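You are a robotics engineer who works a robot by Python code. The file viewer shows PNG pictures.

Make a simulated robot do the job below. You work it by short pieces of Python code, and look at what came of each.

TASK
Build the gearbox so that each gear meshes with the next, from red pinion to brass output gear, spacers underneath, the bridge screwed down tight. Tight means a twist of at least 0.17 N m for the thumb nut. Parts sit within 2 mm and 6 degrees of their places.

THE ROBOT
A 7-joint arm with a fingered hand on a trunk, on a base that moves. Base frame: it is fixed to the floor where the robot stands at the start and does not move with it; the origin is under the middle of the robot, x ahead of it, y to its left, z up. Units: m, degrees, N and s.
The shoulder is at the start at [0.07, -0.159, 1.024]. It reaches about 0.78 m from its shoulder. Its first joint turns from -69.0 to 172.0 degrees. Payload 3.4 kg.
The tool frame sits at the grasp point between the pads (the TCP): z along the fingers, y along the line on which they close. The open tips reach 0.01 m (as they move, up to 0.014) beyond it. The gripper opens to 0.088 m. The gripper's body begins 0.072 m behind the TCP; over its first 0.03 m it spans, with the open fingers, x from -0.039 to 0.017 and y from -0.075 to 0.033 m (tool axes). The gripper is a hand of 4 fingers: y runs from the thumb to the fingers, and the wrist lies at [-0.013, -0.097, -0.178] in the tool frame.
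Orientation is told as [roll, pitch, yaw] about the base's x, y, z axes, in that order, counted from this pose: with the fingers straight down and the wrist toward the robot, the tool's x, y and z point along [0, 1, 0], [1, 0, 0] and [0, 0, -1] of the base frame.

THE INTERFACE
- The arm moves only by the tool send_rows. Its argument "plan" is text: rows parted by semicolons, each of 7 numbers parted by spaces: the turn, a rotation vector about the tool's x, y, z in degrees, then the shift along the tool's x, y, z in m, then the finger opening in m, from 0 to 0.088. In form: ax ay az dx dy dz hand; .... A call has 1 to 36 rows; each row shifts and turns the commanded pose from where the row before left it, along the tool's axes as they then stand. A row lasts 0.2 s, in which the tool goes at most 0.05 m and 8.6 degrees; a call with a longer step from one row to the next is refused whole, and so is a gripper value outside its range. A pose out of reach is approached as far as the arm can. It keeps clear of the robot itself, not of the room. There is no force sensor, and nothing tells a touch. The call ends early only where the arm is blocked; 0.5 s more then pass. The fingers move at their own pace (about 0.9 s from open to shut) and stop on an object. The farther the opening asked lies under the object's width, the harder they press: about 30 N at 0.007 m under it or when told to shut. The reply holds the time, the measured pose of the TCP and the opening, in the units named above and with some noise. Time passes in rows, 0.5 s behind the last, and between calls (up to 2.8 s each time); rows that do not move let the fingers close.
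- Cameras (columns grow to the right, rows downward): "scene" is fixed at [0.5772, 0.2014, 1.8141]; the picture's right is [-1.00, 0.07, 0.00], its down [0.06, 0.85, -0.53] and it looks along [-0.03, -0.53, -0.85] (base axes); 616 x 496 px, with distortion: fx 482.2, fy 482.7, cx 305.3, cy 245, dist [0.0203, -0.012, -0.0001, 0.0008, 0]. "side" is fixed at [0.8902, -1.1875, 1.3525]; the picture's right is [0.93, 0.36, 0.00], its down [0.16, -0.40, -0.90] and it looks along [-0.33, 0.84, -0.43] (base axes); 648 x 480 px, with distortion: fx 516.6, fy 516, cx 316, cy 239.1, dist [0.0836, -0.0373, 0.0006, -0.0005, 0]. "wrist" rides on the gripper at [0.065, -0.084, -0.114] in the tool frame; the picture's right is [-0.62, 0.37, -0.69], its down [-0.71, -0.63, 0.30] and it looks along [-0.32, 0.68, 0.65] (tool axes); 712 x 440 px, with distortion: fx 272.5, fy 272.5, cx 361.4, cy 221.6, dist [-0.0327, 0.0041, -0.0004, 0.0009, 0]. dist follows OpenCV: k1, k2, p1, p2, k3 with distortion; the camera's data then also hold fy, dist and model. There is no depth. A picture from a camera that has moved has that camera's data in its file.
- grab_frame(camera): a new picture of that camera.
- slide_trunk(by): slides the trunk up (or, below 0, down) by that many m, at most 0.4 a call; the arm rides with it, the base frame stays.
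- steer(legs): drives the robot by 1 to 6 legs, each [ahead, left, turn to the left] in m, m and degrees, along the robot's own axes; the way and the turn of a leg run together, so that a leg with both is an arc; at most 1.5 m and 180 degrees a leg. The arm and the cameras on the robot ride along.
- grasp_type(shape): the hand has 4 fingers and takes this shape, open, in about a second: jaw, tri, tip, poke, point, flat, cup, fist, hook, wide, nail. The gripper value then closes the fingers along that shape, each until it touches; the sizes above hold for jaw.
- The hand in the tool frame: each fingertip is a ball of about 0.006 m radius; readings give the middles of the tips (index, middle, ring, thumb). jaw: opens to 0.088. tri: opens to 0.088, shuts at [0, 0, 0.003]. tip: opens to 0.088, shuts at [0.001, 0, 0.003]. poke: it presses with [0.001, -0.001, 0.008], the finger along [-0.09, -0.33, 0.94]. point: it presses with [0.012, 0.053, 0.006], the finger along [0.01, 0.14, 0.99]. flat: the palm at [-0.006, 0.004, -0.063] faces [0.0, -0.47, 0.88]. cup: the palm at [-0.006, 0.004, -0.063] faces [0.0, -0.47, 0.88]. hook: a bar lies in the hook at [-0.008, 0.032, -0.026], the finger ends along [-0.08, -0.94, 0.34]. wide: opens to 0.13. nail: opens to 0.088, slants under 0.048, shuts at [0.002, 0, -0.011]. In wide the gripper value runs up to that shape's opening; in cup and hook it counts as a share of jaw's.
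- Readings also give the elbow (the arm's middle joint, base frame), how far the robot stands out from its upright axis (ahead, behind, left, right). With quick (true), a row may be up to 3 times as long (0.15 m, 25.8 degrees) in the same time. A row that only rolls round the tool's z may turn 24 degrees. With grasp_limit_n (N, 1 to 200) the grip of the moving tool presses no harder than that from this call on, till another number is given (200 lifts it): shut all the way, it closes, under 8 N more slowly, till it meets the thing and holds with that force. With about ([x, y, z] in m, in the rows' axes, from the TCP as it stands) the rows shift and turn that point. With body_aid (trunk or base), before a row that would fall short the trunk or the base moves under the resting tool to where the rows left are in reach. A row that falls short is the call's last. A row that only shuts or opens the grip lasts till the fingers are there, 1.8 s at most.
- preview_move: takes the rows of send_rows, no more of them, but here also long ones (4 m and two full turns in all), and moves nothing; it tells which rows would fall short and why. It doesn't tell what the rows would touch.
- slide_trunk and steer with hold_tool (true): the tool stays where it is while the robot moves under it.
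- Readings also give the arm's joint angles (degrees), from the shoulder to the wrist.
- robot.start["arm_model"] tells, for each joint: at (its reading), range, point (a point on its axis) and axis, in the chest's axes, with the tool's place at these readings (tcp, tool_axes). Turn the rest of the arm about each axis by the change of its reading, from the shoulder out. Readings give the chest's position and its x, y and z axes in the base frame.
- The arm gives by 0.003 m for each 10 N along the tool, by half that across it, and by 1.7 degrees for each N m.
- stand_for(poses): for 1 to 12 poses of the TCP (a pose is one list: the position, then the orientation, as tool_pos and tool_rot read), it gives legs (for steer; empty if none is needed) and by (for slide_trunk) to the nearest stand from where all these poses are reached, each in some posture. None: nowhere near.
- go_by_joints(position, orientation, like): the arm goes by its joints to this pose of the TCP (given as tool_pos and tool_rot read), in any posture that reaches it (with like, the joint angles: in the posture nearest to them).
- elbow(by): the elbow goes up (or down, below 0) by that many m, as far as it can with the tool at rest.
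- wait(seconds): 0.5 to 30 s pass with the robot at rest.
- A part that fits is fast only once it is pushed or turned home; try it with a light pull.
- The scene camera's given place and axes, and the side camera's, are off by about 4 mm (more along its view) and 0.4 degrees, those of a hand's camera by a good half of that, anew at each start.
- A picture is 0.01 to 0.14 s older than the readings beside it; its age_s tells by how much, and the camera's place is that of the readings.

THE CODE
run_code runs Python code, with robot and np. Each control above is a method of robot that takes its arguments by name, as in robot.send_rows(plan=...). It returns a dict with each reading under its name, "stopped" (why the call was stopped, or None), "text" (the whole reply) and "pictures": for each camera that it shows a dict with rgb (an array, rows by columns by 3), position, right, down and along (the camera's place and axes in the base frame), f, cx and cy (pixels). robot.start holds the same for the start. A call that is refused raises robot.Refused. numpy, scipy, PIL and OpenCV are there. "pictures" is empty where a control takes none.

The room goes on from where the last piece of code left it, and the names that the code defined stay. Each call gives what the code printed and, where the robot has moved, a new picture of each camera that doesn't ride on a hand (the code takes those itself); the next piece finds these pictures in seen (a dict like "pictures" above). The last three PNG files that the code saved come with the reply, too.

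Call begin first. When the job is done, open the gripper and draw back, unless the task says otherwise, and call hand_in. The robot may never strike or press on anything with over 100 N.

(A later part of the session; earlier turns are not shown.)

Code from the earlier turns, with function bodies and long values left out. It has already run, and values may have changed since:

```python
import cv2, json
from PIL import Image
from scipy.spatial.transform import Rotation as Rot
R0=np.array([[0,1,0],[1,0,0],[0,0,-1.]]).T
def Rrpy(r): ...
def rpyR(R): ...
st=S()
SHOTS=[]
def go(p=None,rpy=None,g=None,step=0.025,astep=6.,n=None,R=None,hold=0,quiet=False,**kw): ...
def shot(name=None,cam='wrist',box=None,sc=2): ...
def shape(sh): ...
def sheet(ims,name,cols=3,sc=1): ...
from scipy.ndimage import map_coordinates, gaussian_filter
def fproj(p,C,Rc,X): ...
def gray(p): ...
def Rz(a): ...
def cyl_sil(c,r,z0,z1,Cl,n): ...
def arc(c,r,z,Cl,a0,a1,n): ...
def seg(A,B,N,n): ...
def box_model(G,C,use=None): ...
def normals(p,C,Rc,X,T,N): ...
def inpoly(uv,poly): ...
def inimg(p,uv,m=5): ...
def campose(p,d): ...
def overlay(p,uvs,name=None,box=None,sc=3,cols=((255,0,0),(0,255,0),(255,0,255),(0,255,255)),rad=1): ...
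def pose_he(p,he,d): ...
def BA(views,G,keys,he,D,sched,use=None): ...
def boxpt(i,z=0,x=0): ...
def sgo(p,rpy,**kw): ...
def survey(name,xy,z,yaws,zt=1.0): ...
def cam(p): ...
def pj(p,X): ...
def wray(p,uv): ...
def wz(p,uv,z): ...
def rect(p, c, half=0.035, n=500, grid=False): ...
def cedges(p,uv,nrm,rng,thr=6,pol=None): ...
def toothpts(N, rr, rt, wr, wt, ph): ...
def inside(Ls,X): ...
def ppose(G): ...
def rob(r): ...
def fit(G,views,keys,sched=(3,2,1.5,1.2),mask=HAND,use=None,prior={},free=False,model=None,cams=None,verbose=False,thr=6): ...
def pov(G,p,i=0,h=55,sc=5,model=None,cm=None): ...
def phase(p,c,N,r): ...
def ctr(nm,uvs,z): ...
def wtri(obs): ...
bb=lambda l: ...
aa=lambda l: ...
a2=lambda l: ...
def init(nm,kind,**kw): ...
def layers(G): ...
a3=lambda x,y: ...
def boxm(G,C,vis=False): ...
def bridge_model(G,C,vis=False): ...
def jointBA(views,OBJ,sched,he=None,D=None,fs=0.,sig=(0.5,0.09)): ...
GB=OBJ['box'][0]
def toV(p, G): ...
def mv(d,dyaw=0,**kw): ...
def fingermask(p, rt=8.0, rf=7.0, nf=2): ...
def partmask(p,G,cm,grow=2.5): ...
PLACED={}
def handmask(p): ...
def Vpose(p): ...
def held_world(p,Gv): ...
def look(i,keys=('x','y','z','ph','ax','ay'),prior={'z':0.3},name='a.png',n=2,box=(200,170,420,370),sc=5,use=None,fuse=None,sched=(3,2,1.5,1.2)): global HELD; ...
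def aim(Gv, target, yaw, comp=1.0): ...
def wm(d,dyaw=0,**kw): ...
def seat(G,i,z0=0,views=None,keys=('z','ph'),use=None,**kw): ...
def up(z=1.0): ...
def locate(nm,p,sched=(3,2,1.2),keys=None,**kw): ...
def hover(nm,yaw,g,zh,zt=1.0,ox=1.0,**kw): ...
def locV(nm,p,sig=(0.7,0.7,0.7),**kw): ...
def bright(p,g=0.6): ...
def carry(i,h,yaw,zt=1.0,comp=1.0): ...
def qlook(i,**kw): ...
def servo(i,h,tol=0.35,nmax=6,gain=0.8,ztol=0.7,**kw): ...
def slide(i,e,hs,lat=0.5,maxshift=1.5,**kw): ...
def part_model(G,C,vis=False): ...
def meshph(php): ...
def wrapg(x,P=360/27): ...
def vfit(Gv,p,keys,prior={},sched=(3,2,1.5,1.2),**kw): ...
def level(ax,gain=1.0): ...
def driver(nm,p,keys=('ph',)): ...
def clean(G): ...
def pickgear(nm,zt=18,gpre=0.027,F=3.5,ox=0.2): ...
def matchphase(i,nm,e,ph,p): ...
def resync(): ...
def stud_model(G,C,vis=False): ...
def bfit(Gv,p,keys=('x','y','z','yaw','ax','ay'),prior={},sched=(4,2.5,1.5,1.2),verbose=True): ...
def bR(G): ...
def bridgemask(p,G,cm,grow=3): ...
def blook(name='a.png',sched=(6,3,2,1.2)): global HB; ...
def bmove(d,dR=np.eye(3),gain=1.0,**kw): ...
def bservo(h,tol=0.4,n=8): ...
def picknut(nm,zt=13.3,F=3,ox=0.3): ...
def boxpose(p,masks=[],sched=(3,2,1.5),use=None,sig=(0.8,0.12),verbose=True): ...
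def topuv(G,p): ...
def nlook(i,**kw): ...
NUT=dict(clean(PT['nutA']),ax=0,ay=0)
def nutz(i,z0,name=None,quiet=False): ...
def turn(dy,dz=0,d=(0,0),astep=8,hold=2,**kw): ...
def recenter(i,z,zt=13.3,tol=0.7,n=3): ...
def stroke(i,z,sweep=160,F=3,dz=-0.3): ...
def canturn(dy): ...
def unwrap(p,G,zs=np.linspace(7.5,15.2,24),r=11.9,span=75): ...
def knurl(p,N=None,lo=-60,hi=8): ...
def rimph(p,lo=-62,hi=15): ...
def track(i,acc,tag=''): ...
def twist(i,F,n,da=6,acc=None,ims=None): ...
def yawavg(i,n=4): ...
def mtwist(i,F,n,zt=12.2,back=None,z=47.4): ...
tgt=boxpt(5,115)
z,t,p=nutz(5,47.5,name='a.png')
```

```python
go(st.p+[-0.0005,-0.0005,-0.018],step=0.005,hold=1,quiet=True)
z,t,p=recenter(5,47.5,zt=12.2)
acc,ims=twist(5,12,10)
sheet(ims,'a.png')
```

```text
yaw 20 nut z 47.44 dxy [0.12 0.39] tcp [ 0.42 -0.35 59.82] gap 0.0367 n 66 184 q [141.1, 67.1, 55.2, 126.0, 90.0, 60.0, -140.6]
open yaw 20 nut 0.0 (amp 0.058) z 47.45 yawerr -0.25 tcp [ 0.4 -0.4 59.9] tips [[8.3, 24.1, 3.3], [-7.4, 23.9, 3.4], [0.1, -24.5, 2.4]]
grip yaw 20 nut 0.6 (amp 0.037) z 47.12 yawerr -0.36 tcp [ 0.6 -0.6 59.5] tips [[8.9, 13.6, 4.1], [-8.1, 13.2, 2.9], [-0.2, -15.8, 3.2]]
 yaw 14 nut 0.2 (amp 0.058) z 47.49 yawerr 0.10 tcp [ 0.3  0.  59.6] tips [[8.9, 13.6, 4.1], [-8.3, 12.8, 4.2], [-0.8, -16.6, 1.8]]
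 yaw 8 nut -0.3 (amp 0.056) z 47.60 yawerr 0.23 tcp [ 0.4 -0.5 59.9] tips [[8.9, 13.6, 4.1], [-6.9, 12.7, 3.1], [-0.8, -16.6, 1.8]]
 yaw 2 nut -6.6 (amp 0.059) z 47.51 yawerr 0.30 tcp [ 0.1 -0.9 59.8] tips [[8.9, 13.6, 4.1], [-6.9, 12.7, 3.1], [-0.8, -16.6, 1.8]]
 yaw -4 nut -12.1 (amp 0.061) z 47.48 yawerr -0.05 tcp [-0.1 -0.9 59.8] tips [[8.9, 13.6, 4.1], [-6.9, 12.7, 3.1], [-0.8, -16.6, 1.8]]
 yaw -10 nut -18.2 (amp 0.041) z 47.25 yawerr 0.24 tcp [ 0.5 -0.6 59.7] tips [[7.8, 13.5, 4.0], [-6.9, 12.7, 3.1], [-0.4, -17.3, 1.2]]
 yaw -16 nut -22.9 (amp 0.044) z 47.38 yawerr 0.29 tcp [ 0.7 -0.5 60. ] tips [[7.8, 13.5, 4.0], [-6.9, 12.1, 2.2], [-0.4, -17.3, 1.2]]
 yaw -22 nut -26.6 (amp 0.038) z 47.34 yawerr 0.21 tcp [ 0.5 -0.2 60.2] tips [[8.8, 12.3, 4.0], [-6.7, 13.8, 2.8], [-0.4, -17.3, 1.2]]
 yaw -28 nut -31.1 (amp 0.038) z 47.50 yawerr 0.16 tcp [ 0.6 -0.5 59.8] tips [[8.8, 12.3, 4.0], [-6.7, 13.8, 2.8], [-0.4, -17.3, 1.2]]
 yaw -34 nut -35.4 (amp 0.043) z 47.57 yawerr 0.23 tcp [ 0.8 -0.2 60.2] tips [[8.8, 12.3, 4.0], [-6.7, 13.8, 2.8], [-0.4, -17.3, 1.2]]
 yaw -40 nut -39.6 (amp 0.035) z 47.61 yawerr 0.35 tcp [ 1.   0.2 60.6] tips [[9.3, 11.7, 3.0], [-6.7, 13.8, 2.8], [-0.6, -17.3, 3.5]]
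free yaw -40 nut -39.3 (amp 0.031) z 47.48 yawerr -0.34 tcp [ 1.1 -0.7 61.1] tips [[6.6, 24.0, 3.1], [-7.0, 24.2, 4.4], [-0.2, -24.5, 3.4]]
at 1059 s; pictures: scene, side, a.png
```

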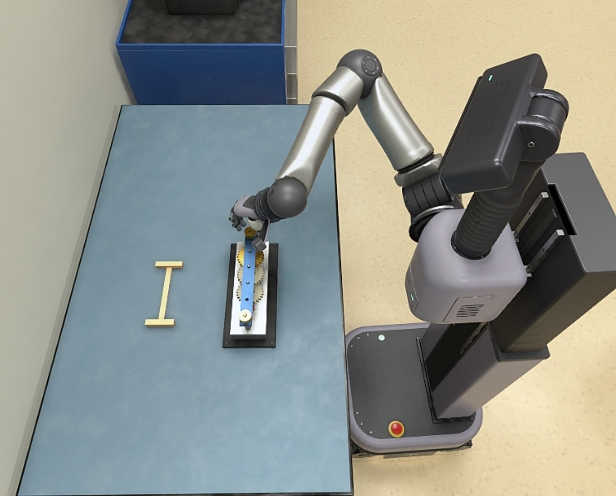

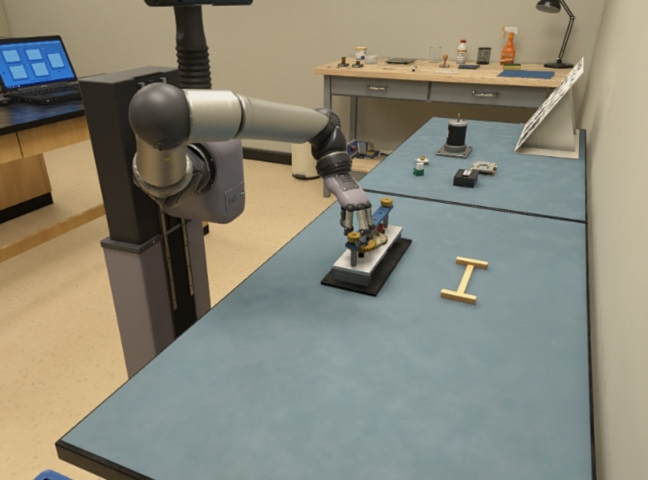

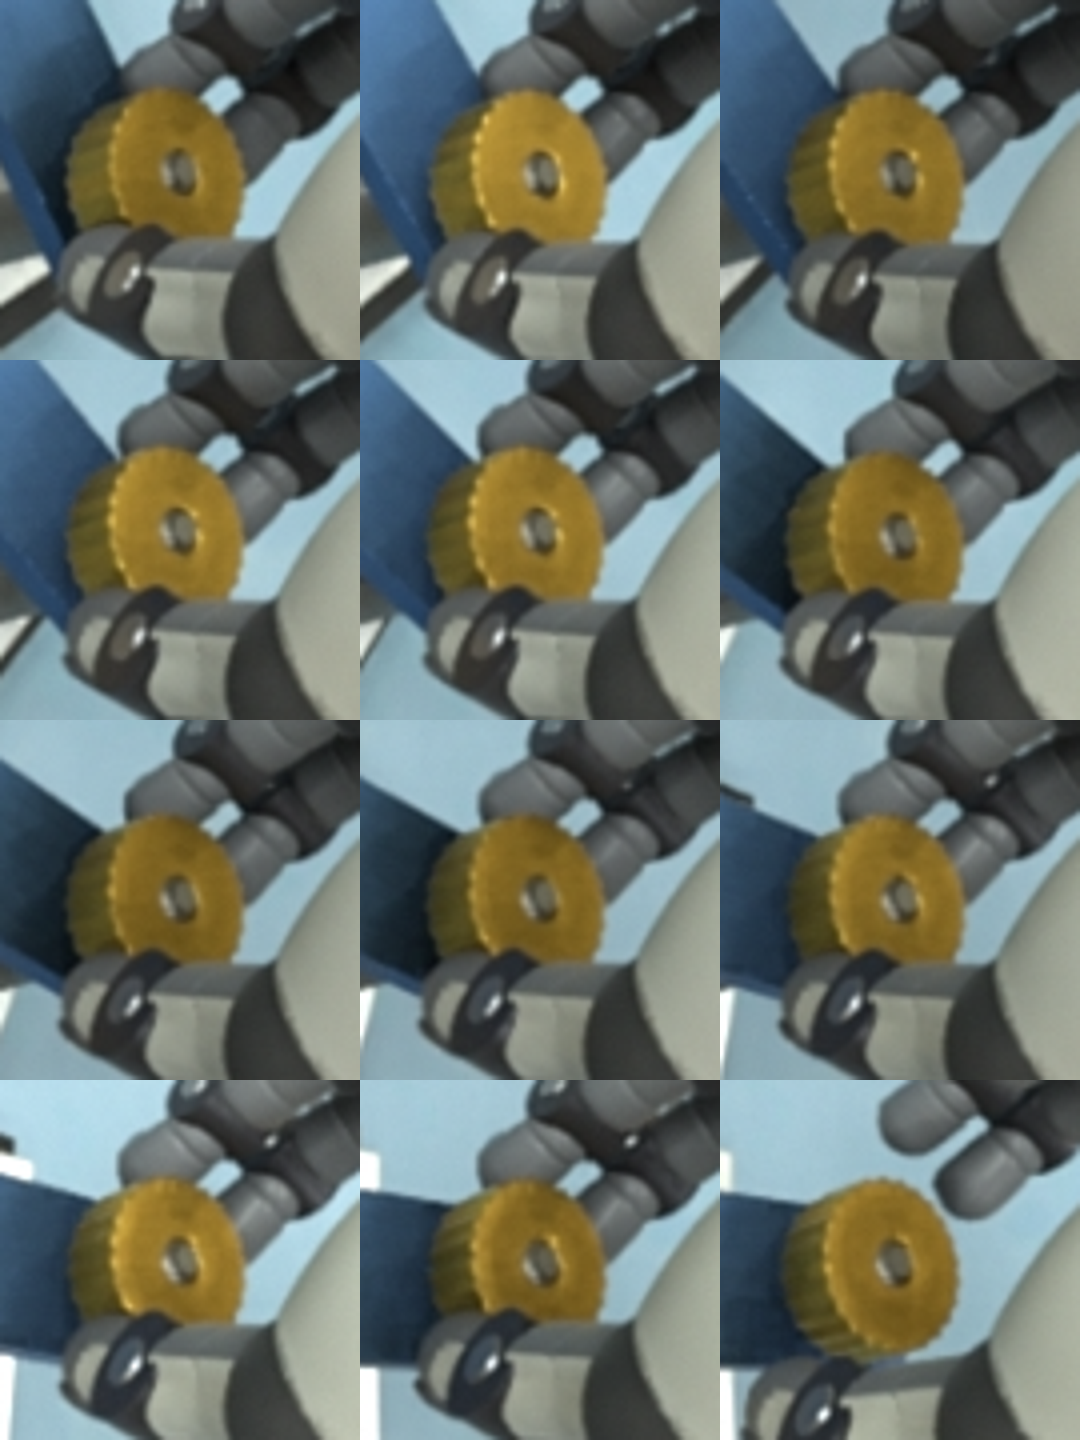

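```python
turn(60)
z,t,p=recenter(5,47.5,zt=12.0)
acc,ims=twist(5,18,10)
sheet(ims,'a.png')
```

```text
yaw 20 nut z 47.41 dxy [0.06 0.39] tcp [ 0.47 -0.29 59.97] gap 0.0354 n 66 185 q [142.8, 66.3, 53.3, 125.9, 90.5, 59.2, -140.4]
open yaw 20 nut 0.0 (amp 0.058) z 47.40 yawerr -0.34 tcp [ 0.5 -0.3 60. ] tips [[6.6, 24.0, 3.1], [-7.0, 24.2, 4.4], [-0.2, -24.5, 3.4]]
grip yaw 20 nut 0.6 (amp 0.060) z 47.61 yawerr -0.29 tcp [ 0.1  0.3 59.2] tips [[6.4, 14.3, 3.3], [-7.7, 14.2, 2.7], [0.0, -17.1, 2.5]]
 yaw 14 nut 0.4 (amp 0.058) z 47.50 yawerr 0.02 tcp [ 0.4  0.1 59.4] tips [[5.9, 12.2, 4.0], [-7.5, 12.8, 1.3], [-2.4, -15.8, 2.6]]
 yaw 8 nut 0.3 (amp 0.060) z 47.44 yawerr 0.18 tcp [ 0.4  0.5 59.5] tips [[8.0, 12.9, 2.8], [-8.2, 12.4, 3.3], [-1.1, -16.8, 1.4]]
 yaw 2 nut 1.0 (amp 0.043) z 47.16 yawerr -0.15 tcp [ 0.3  0.7 59.5] tips [[8.0, 12.9, 2.8], [-8.2, 12.4, 3.3], [-1.5, -15.7, 1.9]]
 yaw -4 nut 0.8 (amp 0.043) z 47.52 yawerr 0.46 tcp [-0.1  0.9 59.6] tips [[8.0, 12.9, 2.8], [-8.2, 12.4, 3.3], [-1.9, -16.1, 1.9]]
 yaw -10 nut -3.1 (amp 0.048) z 47.27 yawerr 0.39 tcp [ 0.3  0.9 59.1] tips [[7.0, 11.9, 2.8], [-8.2, 12.4, 3.3], [-1.9, -16.1, 1.9]]
 yaw -16 nut -7.1 (amp 0.037) z 47.33 yawerr 0.47 tcp [ 0.6  0.7 59. ] tips [[7.0, 11.9, 2.8], [-8.2, 12.4, 3.3], [-1.9, -16.1, 1.9]]
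 yaw -22 nut -12.4 (amp 0.039) z 47.63 yawerr 0.43 tcp [ 0.6  0.7 59.4] tips [[7.0, 11.9, 2.8], [-8.2, 12.4, 3.3], [-1.5, -15.6, 2.2]]
 yaw -28 nut -16.2 (amp 0.035) z 47.00 yawerr -0.15 tcp [ 6.6  1.5 59.2] tips [[6.9, 5.8, 2.2], [-8.7, 9.0, 2.2], [11.9, 2.6, -3.8]]
grip is going
free yaw -28 nut -13.7 (amp 0.035) z 47.06 yawerr -0.24 tcp [ 1.5 -1.1 58.2] tips [[7.8, 24.0, 2.5], [-7.0, 24.4, 2.3], [0.1, -26.3, 2.5]]
at 1074 s; pictures: scene, side, a.png
```

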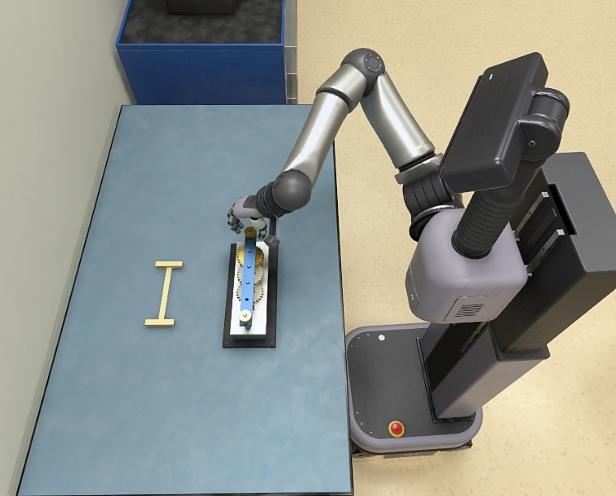

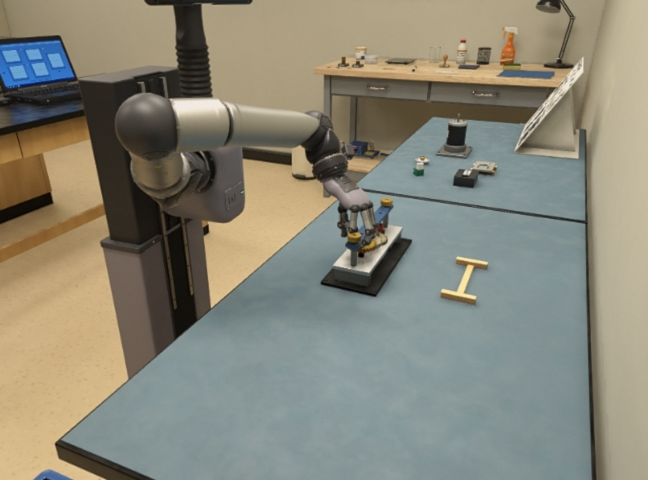

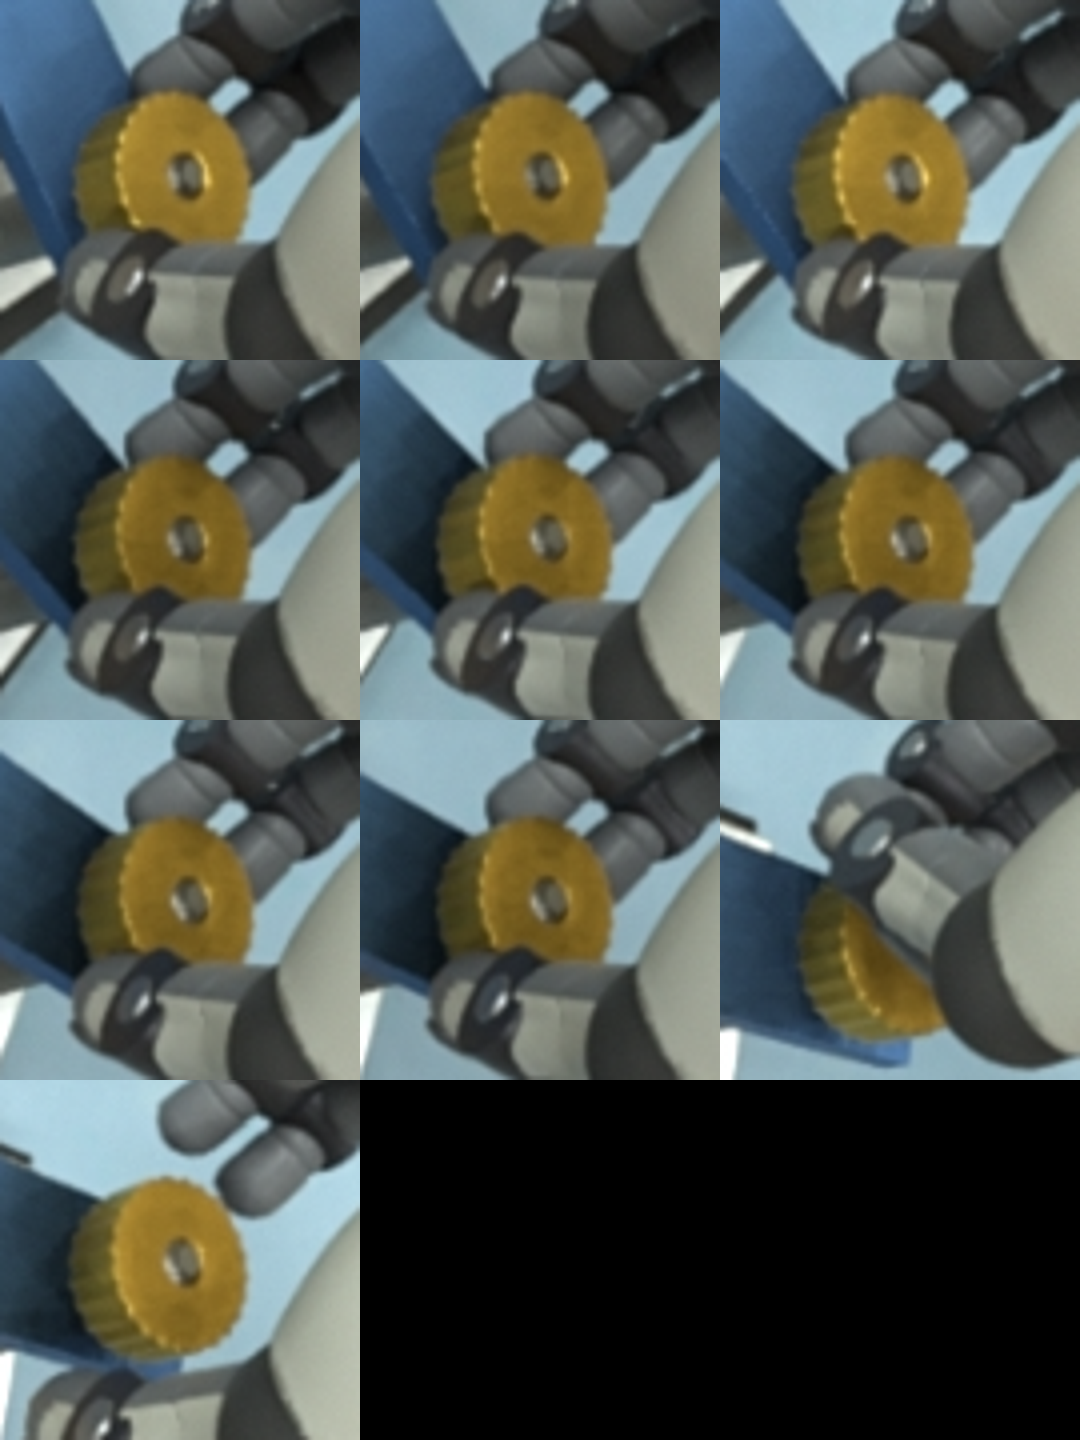

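```python
mtwist(5,21,6,zt=12.0,back=48,z=47.5)
```

```text
yaw 20 nut z 47.41 dxy [0.05 0.31] tcp [ 0.67 -0.4  59.13] gap 0.0371 n 66 185 q [142.2, 66.5, 53.6, 126.2, 89.6, 59.2, -140.0]
yaw 17 cam [ 0.22 -0.28 -0.11] sd 0.00 read [ 0.21 -0.35 -0.2 ] sd 0.00 knurl [4.4] tcp [ 0.5 -0.1 60.1] tips [[7.8, 24.0, 2.5], [-7.0, 24.4, 2.3], [0.0, -24.9, 3.4]]
yaw 17 cam [ 0.3  -0.18 -0.23] sd 0.00 read [ 0.28 -0.23 -0.2 ] sd 0.00 knurl [4.2] tcp [ 0.6 -0.6 59.4] tips [[7.8, 13.2, 4.6], [-8.3, 12.5, 2.7], [-0.4, -16.0, 2.0]]
yaw 11 cam [ 0.43 -0.38 -0.02] sd 0.00 read [ 0.35 -0.24  0.1 ] sd 0.00 knurl [5.3] tcp [ 0.1  0.9 59.3] tips [[7.8, 13.2, 4.6], [-8.9, 12.6, 3.8], [-2.4, -15.7, 2.0]]
yaw 5 cam [ 0.2  -0.36  0.48] sd 0.00 read [ 0.33 -0.27  0.  ] sd 0.00 knurl [5.3] tcp [ 0.   0.4 59.3] tips [[6.8, 14.3, 4.1], [-8.4, 10.6, 1.7], [-2.4, -15.7, 2.0]]
yaw -1 cam [ 0.26 -0.37 -0.37] sd 0.00 read [ 0.29 -0.41 -0.4 ] sd 0.00 knurl [5.1] tcp [ 0.5 -1.9 59.3] tips [[5.2, 14.5, 3.8], [-7.1, 11.2, 2.8], [-2.4, -15.7, 2.0]]
yaw -7 cam [ 0.19 -0.35  0.19] sd 0.00 read [ 0.26 -0.33  0.1 ] sd 0.00 knurl [5.] tcp [ 0.5 -1.4 59.5] tips [[6.2, 14.3, 3.7], [-6.7, 12.8, 3.3], [-3.7, -15.2, 1.6]]
yaw -13 cam [-0.09 -0.15  0.21] sd 0.00 read [ 0.03 -0.31 -0.1 ] sd 0.00 knurl [5.4] tcp [-0.4 -4.6 59.1] tips [[3.7, 14.1, 4.4], [-7.3, 8.3, 3.0], [-1.3, -15.0, 2.2]]
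grip is going
yaw -13 cam [ 0.15 -0.29 -0.13] sd 0.01 read [ 0.15 -0.24 -0.1 ] sd 0.00 knurl [5.6 5.7] tcp [ 0.7 -0.2 59.2] tips [[6.6, 24.1, 3.0], [-8.5, 24.1, 2.8], [-0.3, -24.6, 1.5]]
at 1091 s; pictures: scene, side
```

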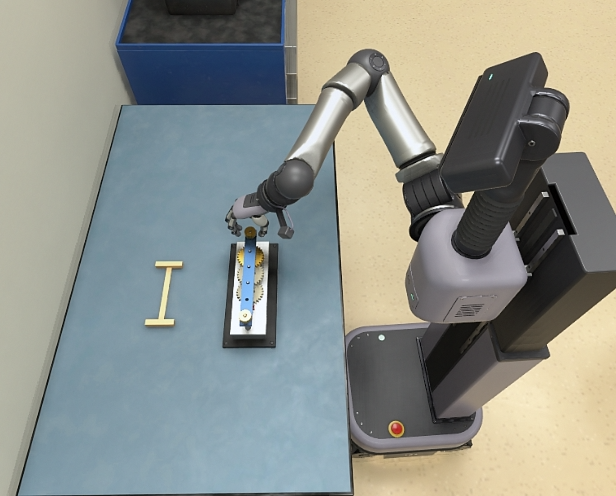

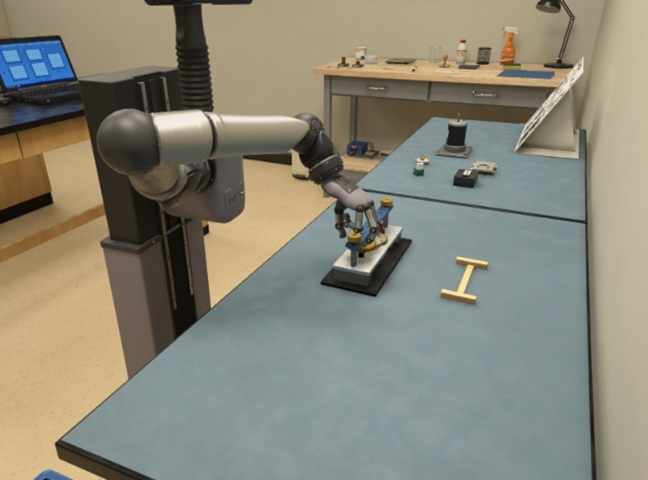

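```python
def lag(i):
    z,t,p=nutz(i,47.4,quiet=True);Rv=Vpose(p)[1];ye=np.degrees(Rot.from_matrix(Rv@(st.R@R0.T).T).as_rotvec())[2]
    rd=np.degrees(Rot.from_matrix(Rrpy(st.last['tool_rot'])@st.R.T).as_rotvec())[2]
    return round(float(ye),2),round(float(rd),2),round(float(rimph(p)[0]),1)
def cal(i,F,n=6,back=None):
    if back: turn(back)
    recenter(i,47.4,zt=12.0)
    turn(-3,astep=3)
    out=[lag(i)]
    if F:
        go(g=0.029,hold=1,quiet=True);go(g=0.0,grasp_limit_n=min(F,5),hold=3,quiet=True);go(g=0.0,grasp_limit_n=F,hold=3,quiet=True)
    out.append(lag(i))
    for k in range(n):
        turn(-6,astep=3,hold=3);out.append(lag(i))
        tp=np.array(st.last['fingertips'])
        if tp[1,1]<0.0095 or tp[3,1]>-0.010: print('grip is going');break
    go(g=0.036,hold=2,quiet=True);out.append(lag(i))
    o=np.array(out);print('F',F,'\n cam ',o[:,0],'\n read',o[:,1],'\n knurl',o[:,2])
    return o
C={}
C[0]=cal(5,0,back=20-rpyR(st.R)[2])
C[3]=cal(5,3,back=20-rpyR(st.R)[2])
C[7]=cal(5,7,back=20-rpyR(st.R)[2])
```

```text
yaw 20 nut z 47.40 dxy [0.06 0.32] tcp [ 0.8  -0.48 59.25] gap 0.0364 n 66 186 q [141.9, 66.6, 54.0, 126.0, 90.1, 59.5, -140.4]
F 0 
 cam  [-0.18 -0.18 -0.29 -0.23 -0.25 -0.33 -0.13 -0.17 -0.14] 
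 read [-0.4 -0.4 -0.2 -0.3 -0.4 -0.3 -0.3 -0.2 -0.2] 
 knurl [3.9 3.8 4.2 4.6 5.1 5.3 5.5 5.3 5.6]
  yaw 20 nut z 47.38 dxy [0.08 0.38] tcp [ 0.31 -0.25 59.06] gap 0.0364 n 66 185 q [142.2, 66.7, 53.7, 126.1, 90.1, 59.3, -140.6]
F 3 
 cam  [-0.1  -0.14 -0.04 -0.03  0.09  0.05 -0.1   0.04 -0.09] 
 read [-0.2 -0.1  0.  -0.2  0.1 -0.1 -0.1  0.  -0.1] 
 knurl [4.3 4.3 5.4 5.4 5.6 5.9 6.  5.9 5.6]
  yaw 20 nut z 47.44 dxy [0.06 0.39] tcp [ 0.41 -0.39 58.82] gap 0.0347 n 67 183 q [142.5, 66.5, 53.6, 125.9, 90.4, 59.4, -140.6]
F 7 
 cam  [-0.13 -0.23 -0.07 -0.02 -0.06  0.05  0.11 -0.09 -0.23] 
 read [-0.3 -0.3 -0.1 -0.1 -0.2 -0.1  0.1 -0.2 -0.2] 
 knurl [4.1 4.5 5.5 5.1 5.1 5.7 5.6 5.6 5.3]
at 1134 s; pictures: scene, side
```

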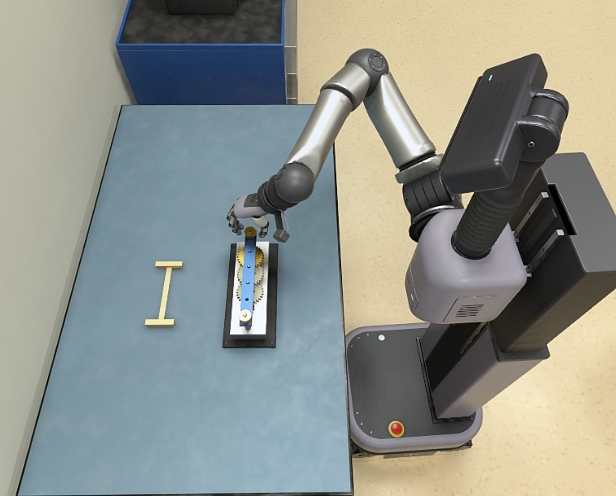

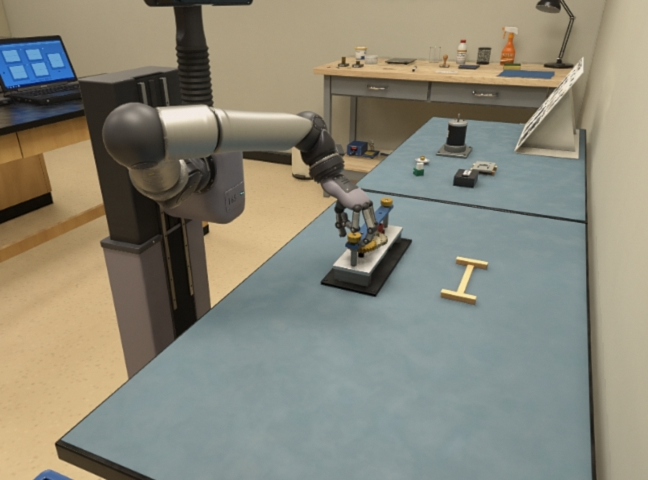

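```python
C[18]=cal(5,18,n=7,back=14-rpyR(st.R)[2])
```

```text
yaw 14 nut z 47.38 dxy [0.12 0.45] tcp [-0.3  -0.18 58.95] gap 0.0358 n 65 178 q [143.0, 65.2, 53.4, 127.1, 87.1, 61.5, -131.8]
grip is going
F 18 
 cam  [-0.14 -0.15 -0.17 -0.05  0.15  0.2  -0.01 -0.17] 
 read [-0.3 -0.2 -0.2 -0.1  0.2  0.2  0.  -0.1] 
 knurl [4.4 4.4 5.3 6.  5.5 4.9 2.8 5.4]
at 1149 s; pictures: scene, side
```

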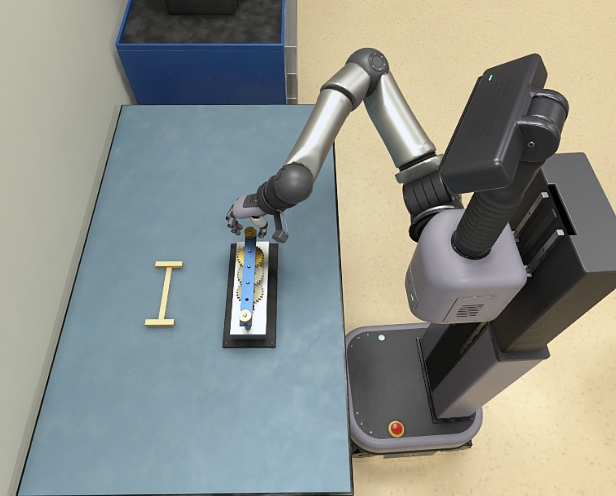

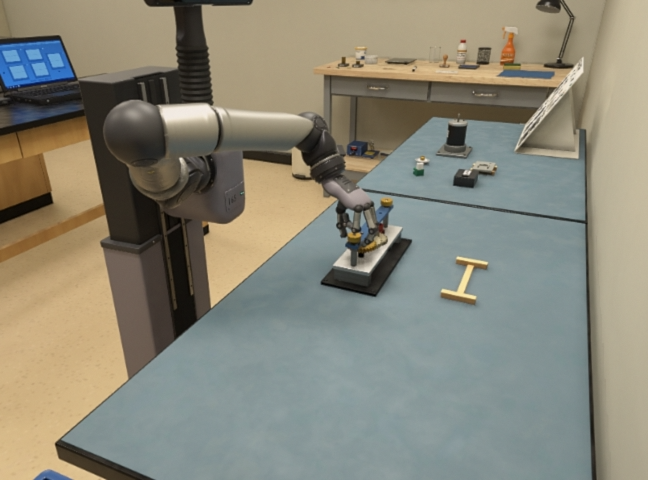

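```python
def cal2(i,F,n=6,y0=20,zt=10.5):
    turn(y0-rpyR(st.R)[2])
    recenter(i,47.4,zt=zt)
    out=[lag(i)]
    go(g=0.029,hold=1,quiet=True);go(g=0.0,grasp_limit_n=min(F,5),hold=3,quiet=True);go(g=0.0,grasp_limit_n=F,hold=3,quiet=True)
    out.append(lag(i));T=[]
    for k in range(n):
        turn(-6,astep=3,hold=2);out.append(lag(i))
        tp=np.array(st.last['fingertips']);T.append((tp[[0,1,3]]*1000).round(0).tolist())
        if tp[1,1]<0.0095 or tp[3,1]>-0.010: print('grip is going');break
    go(g=0.036,hold=2,quiet=True);out.append(lag(i))
    o=np.array(out);print('F',F,'\n cam ',o[:,0],'\n read',o[:,1],'\n knurl',o[:,2]);print(T[0],T[-1])
    return o
cal2(5,16,n=8,y0=20)
cal2(5,22,n=7,y0=12);
```

```text
yaw 20 nut z 47.40 dxy [0.05 0.28] tcp [ 0.58 -0.83 58.35] gap 0.0369 n 69 186 q [143.3, 66.4, 52.5, 126.2, 90.1, 58.8, -140.5]
grip is going
F 16 
 cam  [-0.14 -0.15 -0.09 -0.02 -0.3   0.06  0.04 -0.21 -0.28] 
 read [-0.1 -0.1  0.   0.  -0.4  0.1  0.  -0.3 -0.4] 
 knurl [3.3 4.6 4.6 4.3 4.7 5.  4.6 4.8 4.5]
[[8.0, 14.0, 4.0], [-8.0, 14.0, 3.0], [-2.0, -16.0, 2.0]] [[7.0, 14.0, 4.0], [-8.0, 8.0, 2.0], [-2.0, -15.0, 2.0]]
  yaw 12 nut z 47.39 dxy [0.08 0.32] tcp [ 0.38 -0.41 58.09] gap 0.0361 n 67 177 q [143.7, 64.5, 52.4, 127.4, 86.1, 61.8, -129.0]
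F 22 
 cam  [-0.24 -0.21  0.07 -0.22  0.18  0.21  0.27  0.28  0.55 -0.19] 
 read [-0.3 -0.2  0.  -0.4  0.   0.1  0.2  0.1  0.4 -0.3] 
 knurl [ 3.6  3.9  4.   4.6  4.3  4.2  0.3 -3.9  6.2  6.2]
[[8.0, 14.0, 3.0], [-8.0, 13.0, 3.0], [-2.0, -16.0, 3.0]] [[9.0, 14.0, 3.0], [-7.0, 12.0, 4.0], [-2.0, -15.0, 2.0]]
at 1179 s; pictures: scene, side
```

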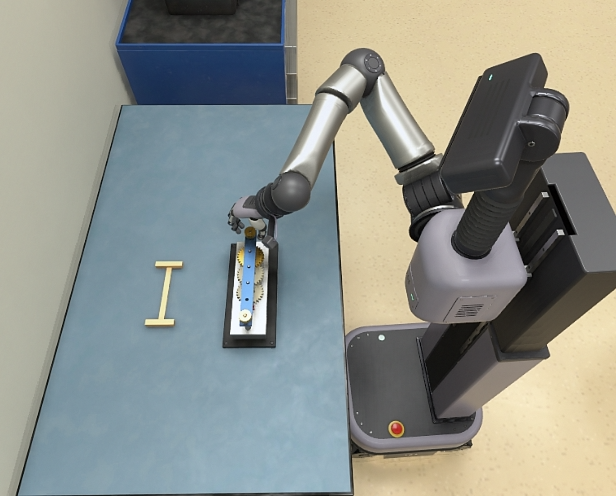

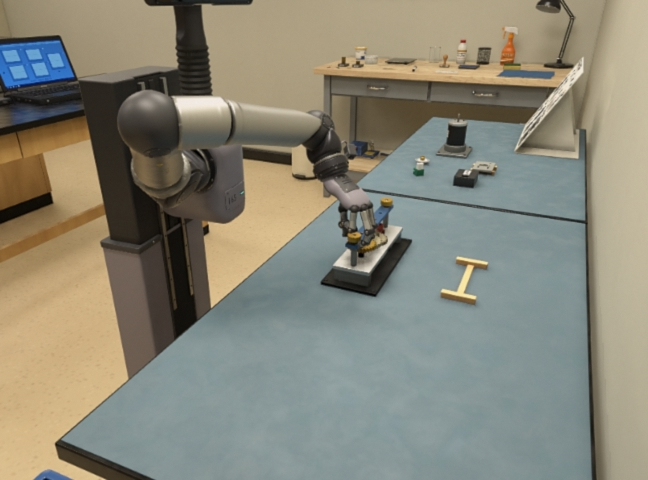

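```python
cal2(5,25,n=7,y0=14);
```

```text
yaw 14 nut z 47.38 dxy [0.12 0.4 ] tcp [ 0.13 -0.04 57.68] gap 0.0366 n 65 178 q [143.4, 65.0, 52.5, 127.3, 86.8, 61.0, -131.7]
grip is going
F 25 
 cam  [-0.21 -0.18 -0.08  0.22  0.28  0.05  0.11  0.39  0.12 -0.05] 
 read [-0.2 -0.2 -0.1  0.1  0.3  0.   0.1  0.3  0.1 -0.1] 
 knurl [5.  5.3 5.8 5.6 5.7 6.4 6.4 6.2 7.  6.5]
[[8.0, 14.0, 4.0], [-9.0, 12.0, 3.0], [-3.0, -16.0, 2.0]] [[5.0, 15.0, 4.0], [-8.0, 8.0, 1.0], [-1.0, -13.0, 2.0]]
at 1194 s; pictures: scene, side
```

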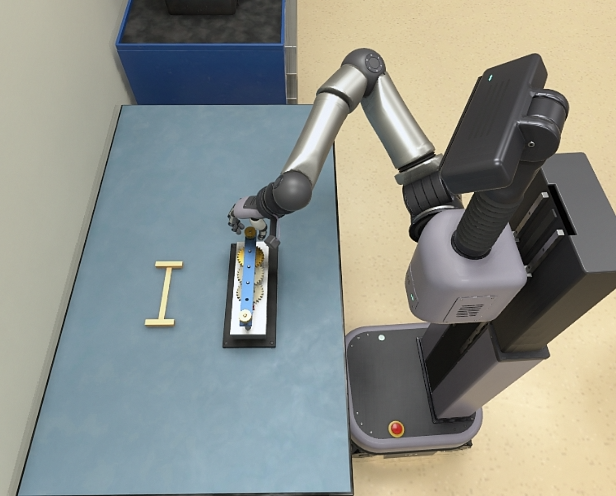

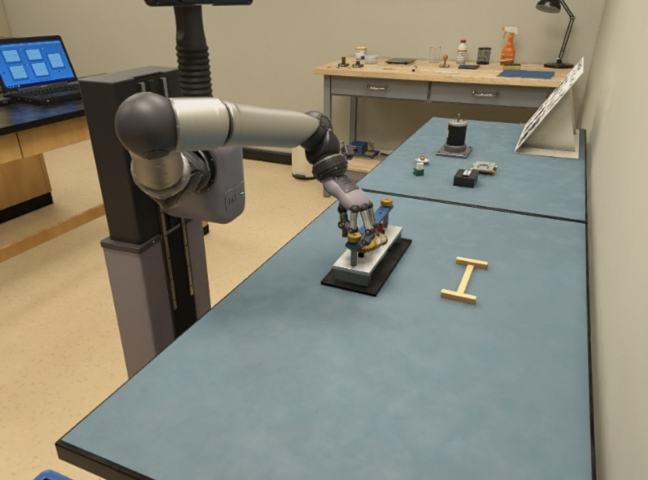

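```python
turn(10-rpyR(st.R)[2])
z,t,p=nutz(5,47.4)
PLACED['nutA']=clean(p['G']);nutB_G=PLACED.pop('nutB')
up(1.005)
sgo(boxpt(0,115),[0,0,40],quiet=False,step=0.025)
sgo(boxpt(0,80),[0,0,40],quiet=True,step=0.012)
z,t,p=nutz(0,47.4)
go(st.p+[-t[0]/1000,-t[1]/1000,-0.018],step=0.005,hold=1,quiet=True)
cal2(0,22,n=7,y0=42);
```

```text
yaw 10 nut z 47.37 dxy [0.18 0.4 ] tcp [ 0.58 -0.08 57.86] gap 0.0365 n 65 175 q [143.9, 64.1, 52.4, 128.0, 85.0, 62.5, -126.2]
 t 1198.7 pos [0.6663, -0.1772, 1.008] rot [0.2, 0.1, 39.6] gap 0.0365 err mm [4.2 2.  3. ] q [133.8, 31.4, 69.8, 106.2, 106.8, 53.3, -145.9] 
  yaw 40 nut z 47.46 dxy [-0.05  0.06] tcp [ 3.44  0.23 81.28] gap 0.0365 n 64 91 q [131.9, 31.7, 66.7, 109.9, 101.4, 49.0, -141.7]
  yaw 42 nut z 47.50 dxy [-0.08  0.06] tcp [ 0.54 -0.22 57.94] gap 0.0365 n 66 89 q [130.1, 32.3, 65.0, 112.4, 97.8, 45.8, -141.1]
F 22 
 cam  [-0.43 -0.53  0.13  0.14 -0.05  0.25  0.12  0.03  0.12 -0.09] 
 read [-0.5 -0.6  0.1  0.1 -0.1  0.2  0.   0.   0.2  0. ] 
 knurl [ 0.9  1.3  0.8  0.   6.4  6.1  1.3  1.  -0.8 -0.1]
[[8.0, 13.0, 3.0], [-8.0, 12.0, 3.0], [-4.0, -16.0, 1.0]] [[6.0, 13.0, 4.0], [-7.0, 12.0, 3.0], [-4.0, -16.0, 3.0]]
at 1217 s; pictures: scene, side
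```

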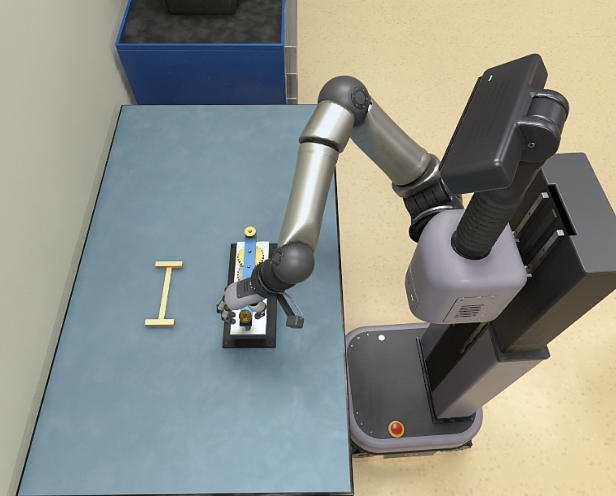

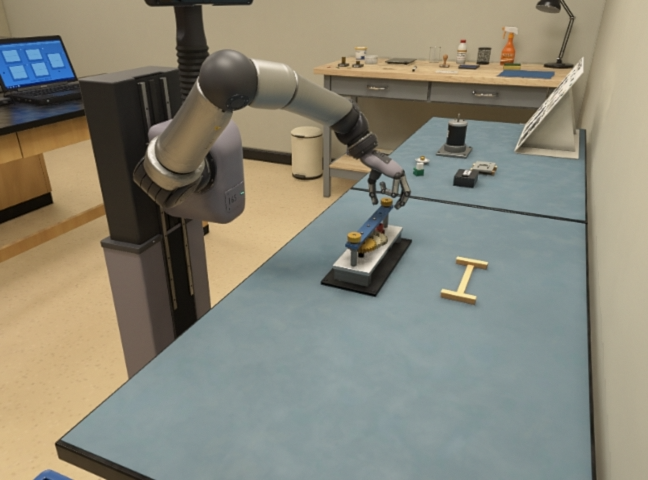

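```python
cal2(0,24,n=7,y0=38);
```

```text
yaw 38 nut z 47.39 dxy [-0.07  0.08] tcp [-0.33 -0.13 57.99] gap 0.0364 n 67 91 q [131.7, 31.3, 63.9, 113.2, 95.9, 46.3, -135.1]
grip is going
F 24 
 cam  [-0.15 -0.13  0.12  0.02  0.21  0.07 -0.2   0.06 -0.43 -0.24] 
 read [-0.1 -0.1  0.1  0.   0.2  0.2 -0.2  0.  -0.4 -0.2] 
 knurl [-1.3 -1.1 -1.5 -2.2  6.7  3.8  1.8  1.5 -3.8 -3.7]
[[8.0, 12.0, 4.0], [-7.0, 12.0, 3.0], [-2.0, -16.0, 2.0]] [[6.0, 15.0, 5.0], [-8.0, 7.0, 0.0], [1.0, -15.0, 3.0]]
at 1234 s; pictures: scene, side
```

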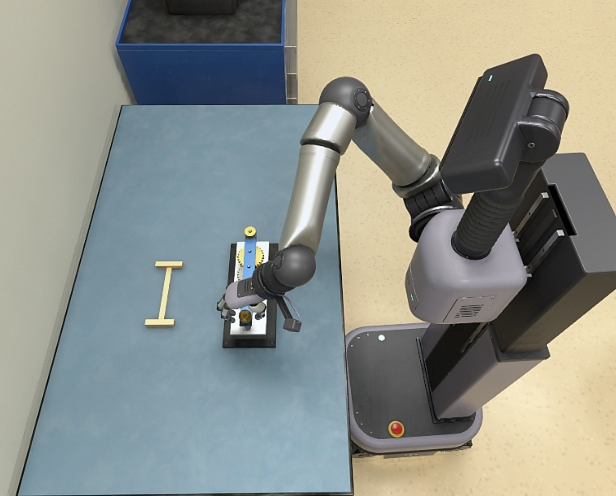

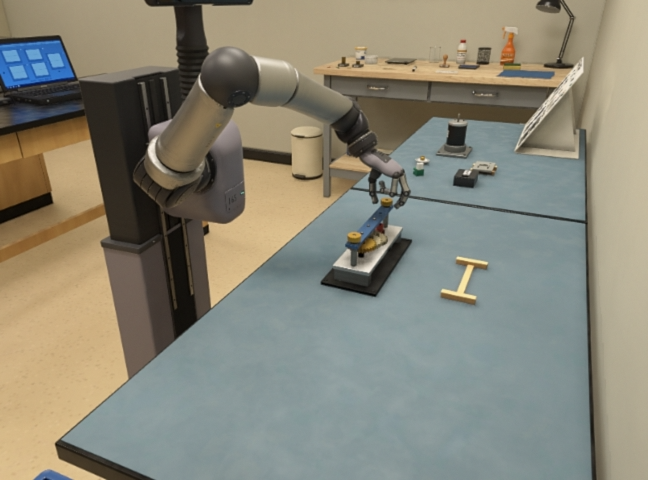

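```python
print(NUT); print(len(SHOTS))
for p in SHOTS[-32:]:
    print(p['id'],np.round(p['cp'],3),round(rpyR(p['cR'])[2]), 'G' in p, (round(rimph(p)[0],1),round(rimph(p)[1],3)) if 'G' in p else None)
```

```text
{'rr': 24.2, 'rt': 28.4, 'wr': 1.9, 'wt': 0.5, 'rr2': 7.6, 'rt2': 11.4, 'wr2': 1.5, 'wt2': 0.6, 'dph': 0, 'rb': 3.1398192657766684, 'h1': 5.551138726072523, 'h2': 15, 'z': 851.0, 'kind': 'nut', 'x': 618.5990327119142, 'y': -556.3794690632755, 'rh': 11.941382207519887, 'ax': 0, 'ay': 0}
747
715 [ 0.648 -0.371  0.947] -28 True (np.float64(7.0), np.float64(0.04))
716 [ 0.648 -0.371  0.947] -28 True (np.float64(6.5), np.float64(0.06))
717 [ 0.648 -0.371  0.947] 10 True (np.float64(5.4), np.float64(0.063))
718 [ 0.662 -0.179  0.97 ] 40 True (np.float64(0.0), np.float64(0.058))
719 [ 0.659 -0.179  0.952] 42 True (np.float64(0.8), np.float64(0.07))
720 [ 0.658 -0.179  0.948] 42 True (np.float64(1.1), np.float64(0.066))
721 [ 0.659 -0.179  0.947] 42 True (np.float64(1.0), np.float64(0.073))
722 [ 0.659 -0.179  0.947] 42 True (np.float64(1.0), np.float64(0.073))
723 [ 0.659 -0.179  0.947] 42 True (np.float64(0.9), np.float64(0.071))
724 [ 0.659 -0.179  0.947] 42 True (np.float64(1.3), np.float64(0.067))
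725 [ 0.659 -0.179  0.947] 36 True (np.float64(0.8), np.float64(0.066))
726 [ 0.659 -0.179  0.947] 30 True (np.float64(0.0), np.float64(0.055))
727 [ 0.659 -0.179  0.947] 24 True (np.float64(6.4), np.float64(0.071))
728 [ 0.659 -0.179  0.947] 18 True (np.float64(6.1), np.float64(0.052))
729 [ 0.658 -0.179  0.947] 12 True (np.float64(1.3), np.float64(0.049))
730 [ 0.658 -0.179  0.947] 6 True (np.float64(1.0), np.float64(0.046))
731 [ 0.658 -0.179  0.947] 0 True (np.float64(-0.8), np.float64(0.04))
732 [ 0.658 -0.179  0.947] 0 True (np.float64(-0.1), np.float64(0.044))
733 [ 0.659 -0.179  0.947] 38 True (np.float64(-1.5), np.float64(0.074))
734 [ 0.658 -0.179  0.947] 38 True (np.float64(-1.3), np.float64(0.056))
735 [ 0.659 -0.18   0.947] 38 True (np.float64(-1.4), np.float64(0.069))
736 [ 0.659 -0.18   0.947] 38 True (np.float64(-1.3), np.float64(0.07))
737 [ 0.659 -0.18   0.947] 38 True (np.float64(-1.3), np.float64(0.07))
738 [ 0.659 -0.18   0.947] 38 True (np.float64(-1.1), np.float64(0.069))
739 [ 0.659 -0.18   0.947] 32 True (np.float64(-1.5), np.float64(0.055))
740 [ 0.659 -0.18   0.947] 26 True (np.float64(-2.2), np.float64(0.061))
741 [ 0.659 -0.18   0.947] 20 True (np.float64(6.7), np.float64(0.056))
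742 [ 0.659 -0.18   0.947] 14 True (np.float64(3.8), np.float64(0.05))
743 [ 0.659 -0.18   0.947] 8 True (np.float64(1.8), np.float64(0.042))
744 [ 0.659 -0.18   0.947] 2 True (np.float64(1.5), np.float64(0.043))
745 [ 0.659 -0.18   0.947] -4 True (np.float64(-3.8), np.float64(0.041))
746 [ 0.659 -0.18   0.947] -4 True (np.float64(-3.7), np.float64(0.044))
at 1234 s; pictures: none, as the robot has not moved
```

```python
def topview(p,S=200,Rm=13.0):
    G=fit(p['G'],[p],['x','y'],(1.5,1.2),mask=fingermask(p))
    return G
B=[p for p in SHOTS if 'G' in p and p['G'].get('kind')=='nut' and abs(p['cp'][1]+0.179)<0.004 and p['G']['z']-GB['z']<48.2]
print([(p['id'],round(rpyR(p['cR'])[2])) for p in B])
```

```text
[(486, -95), (490, -95), (491, 45), (492, 45), (493, 45), (494, 45), (495, -95), (496, 45), (497, 45), (498, -95), (499, 45), (500, 45), (501, -95), (502, 45), (503, 45), (504, 45), (505, 45), (506, 45), (507, 45), (508, 45), (509, 45), (510, 39), (511, 33), (512, 27), (513, 21), (514, 15), (515, 9), (516, 3), (517, -3), (518, -3), (519, 43), (520, 43), (521, 43), (522, 43), (523, 43), (524, 43), (525, 37), (526, 31), (527, 25), (528, 19), (529, 13), (530, 7), (531, 1), (532, -5), (533, -5), (534, 43), (535, 43), (536, 43), (537, 43), (538, 43), (539, 37), (540, 31), (541, 25), (542, 19), (543, 13), (544, 7), (545, 1), (546, -5), (547, -5), (548, 43), (549, 43), (550, 40), (551, 40), (552, 40), (553, 40), (554, 40), (555, 40), (556, 34), (557, 34), (558, 34), (559, 28), (560, 28), (561, 28), (562, 22), (563, 22), (564, 22), (565, 16), (566, 16), (567, 16), (568, 16), (569, 16), (570, 16), (571, 16), (572, 43), (573, 43), (574, 40), (575, 40), (576, 34), (577, 28), (578, 22), (579, 16), (580, 10), (581, 4), (582, 4), (583, 4), (584, 4), (718, 40), (719, 42), (720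, 42), (721, 42), (722, 42), (723, 42), (724, 42), (725, 36), (726, 30), (727, 24), (728, 18), (729, 12), (730, 6), (731, 0), (732, 0), (733, 38), (734, 38), (735, 38), (736, 38), (737, 38), (738, 38), (739, 32), (740, 26), (741, 20), (742, 14), (743, 8), (744, 2), (745, -4), (746, -4)]
at 1234 s; pictures: none, as the robot has not moved
```

```python
from PIL import ImageDraw
def topimg(p,S=240,Rm=13.0):
    G=fit(p['G'],[p],['x','y'],(1.5,1.2),mask=fingermask(p));C,Rc=cam(p)
    g=np.linspace(-Rm,Rm,S);xx,yy=np.meshgrid(g,-g)
    X=np.stack([G['x']+xx,G['y']+yy,G['z']+15+0*xx],-1)/1000
    uv=fproj(p,C,Rc,X.reshape(-1,3)).reshape(S,S,2).astype(np.float32)
    im=cv2.remap(p['rgb'].astype(np.float32),uv[...,0],uv[...,1],cv2.INTER_CUBIC)
    return im
groups=[[503,504,505,506,507,508],[519,520,521,522,523],[534,535,536,537],[548,549,550,551,552],[572,573,574],[719,720,721,722,723],[733,734,735,736,737]]
tiles=[]
for gr in groups:
    im=np.mean([topimg(SHOTS[k],300) for k in gr],0);v=np.log(im[...,:2].mean(-1)+1)
    g=np.linspace(-13,13,300);rr=np.hypot(*np.meshgrid(g,g));m=((rr>4.5)&(rr<10.5)).astype(float)
    bg=gaussian_filter(v*m,35)/(gaussian_filter(m,35)+1e-6)
    d=np.clip(128+(v-bg)*1800,0,255).astype(np.uint8)
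    tiles.append(np.vstack([np.clip(im,0,255).astype(np.uint8),np.dstack([d]*3)]))
Image.fromarray(np.hstack(tiles)).save('a.png')
# rim strips
rows=[]
for k in list(range(723,733))+list(range(737,747)):
    p=SHOTS[k];G=fit(p['G'],[p],['x','y'],(1.5,1.2),mask=fingermask(p));C,Rc=cam(p)
    a=np.arange(100,290,0.15);zs=np.linspace(15.4,10,40);O=np.array([G['x'],G['y'],G['z']]);r=11.9
    X=np.stack([O[0]+r*np.cos(np.radians(a))[None]+0*zs[:,None],O[1]+r*np.sin(np.radians(a))[None]+0*zs[:,None],O[2]+zs[:,None]+0*a[None]],-1)/1000
    uv=fproj(p,C,Rc,X.reshape(-1,3)).reshape(len(zs),-1,2).astype(np.float32)
    rows.append(np.clip(cv2.remap(p['rgb'].astype(np.float32),uv[...,0],uv[...,1],cv2.INTER_CUBIC),0,255).astype(np.uint8));rows.append(np.zeros((3,len(a),3),np.uint8))
Image.fromarray(np.vstack(rows)).save('b.png')
```

```text
at 1234 s; pictures: b.png
```

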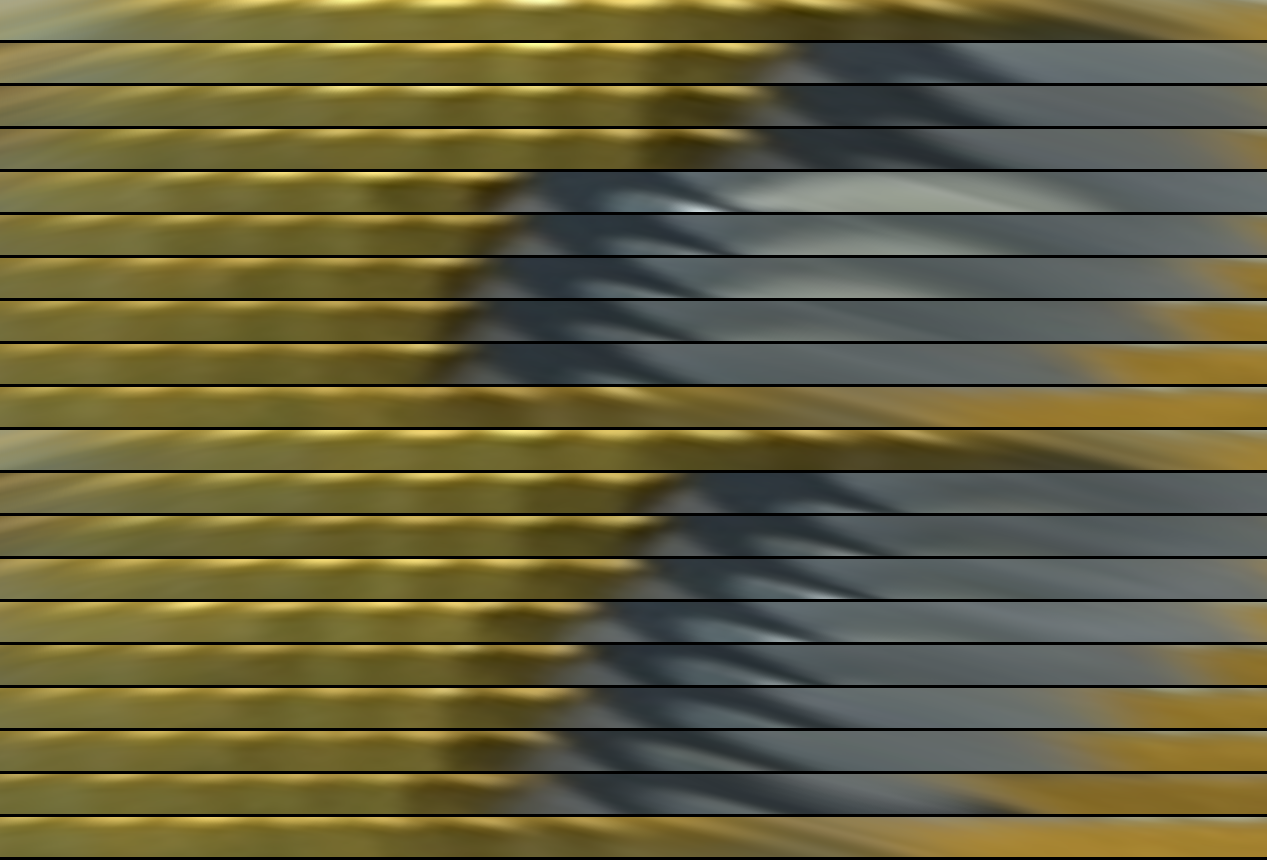

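```python
im=np.vstack([np.hstack(tiles[:4]),np.hstack(tiles[4:]+[np.zeros_like(tiles[0])])])
Image.fromarray(im).save('c.png');print(im.shape)
```

```text
(1200, 1200, 3)
at 1234 s; pictures: c.png
```

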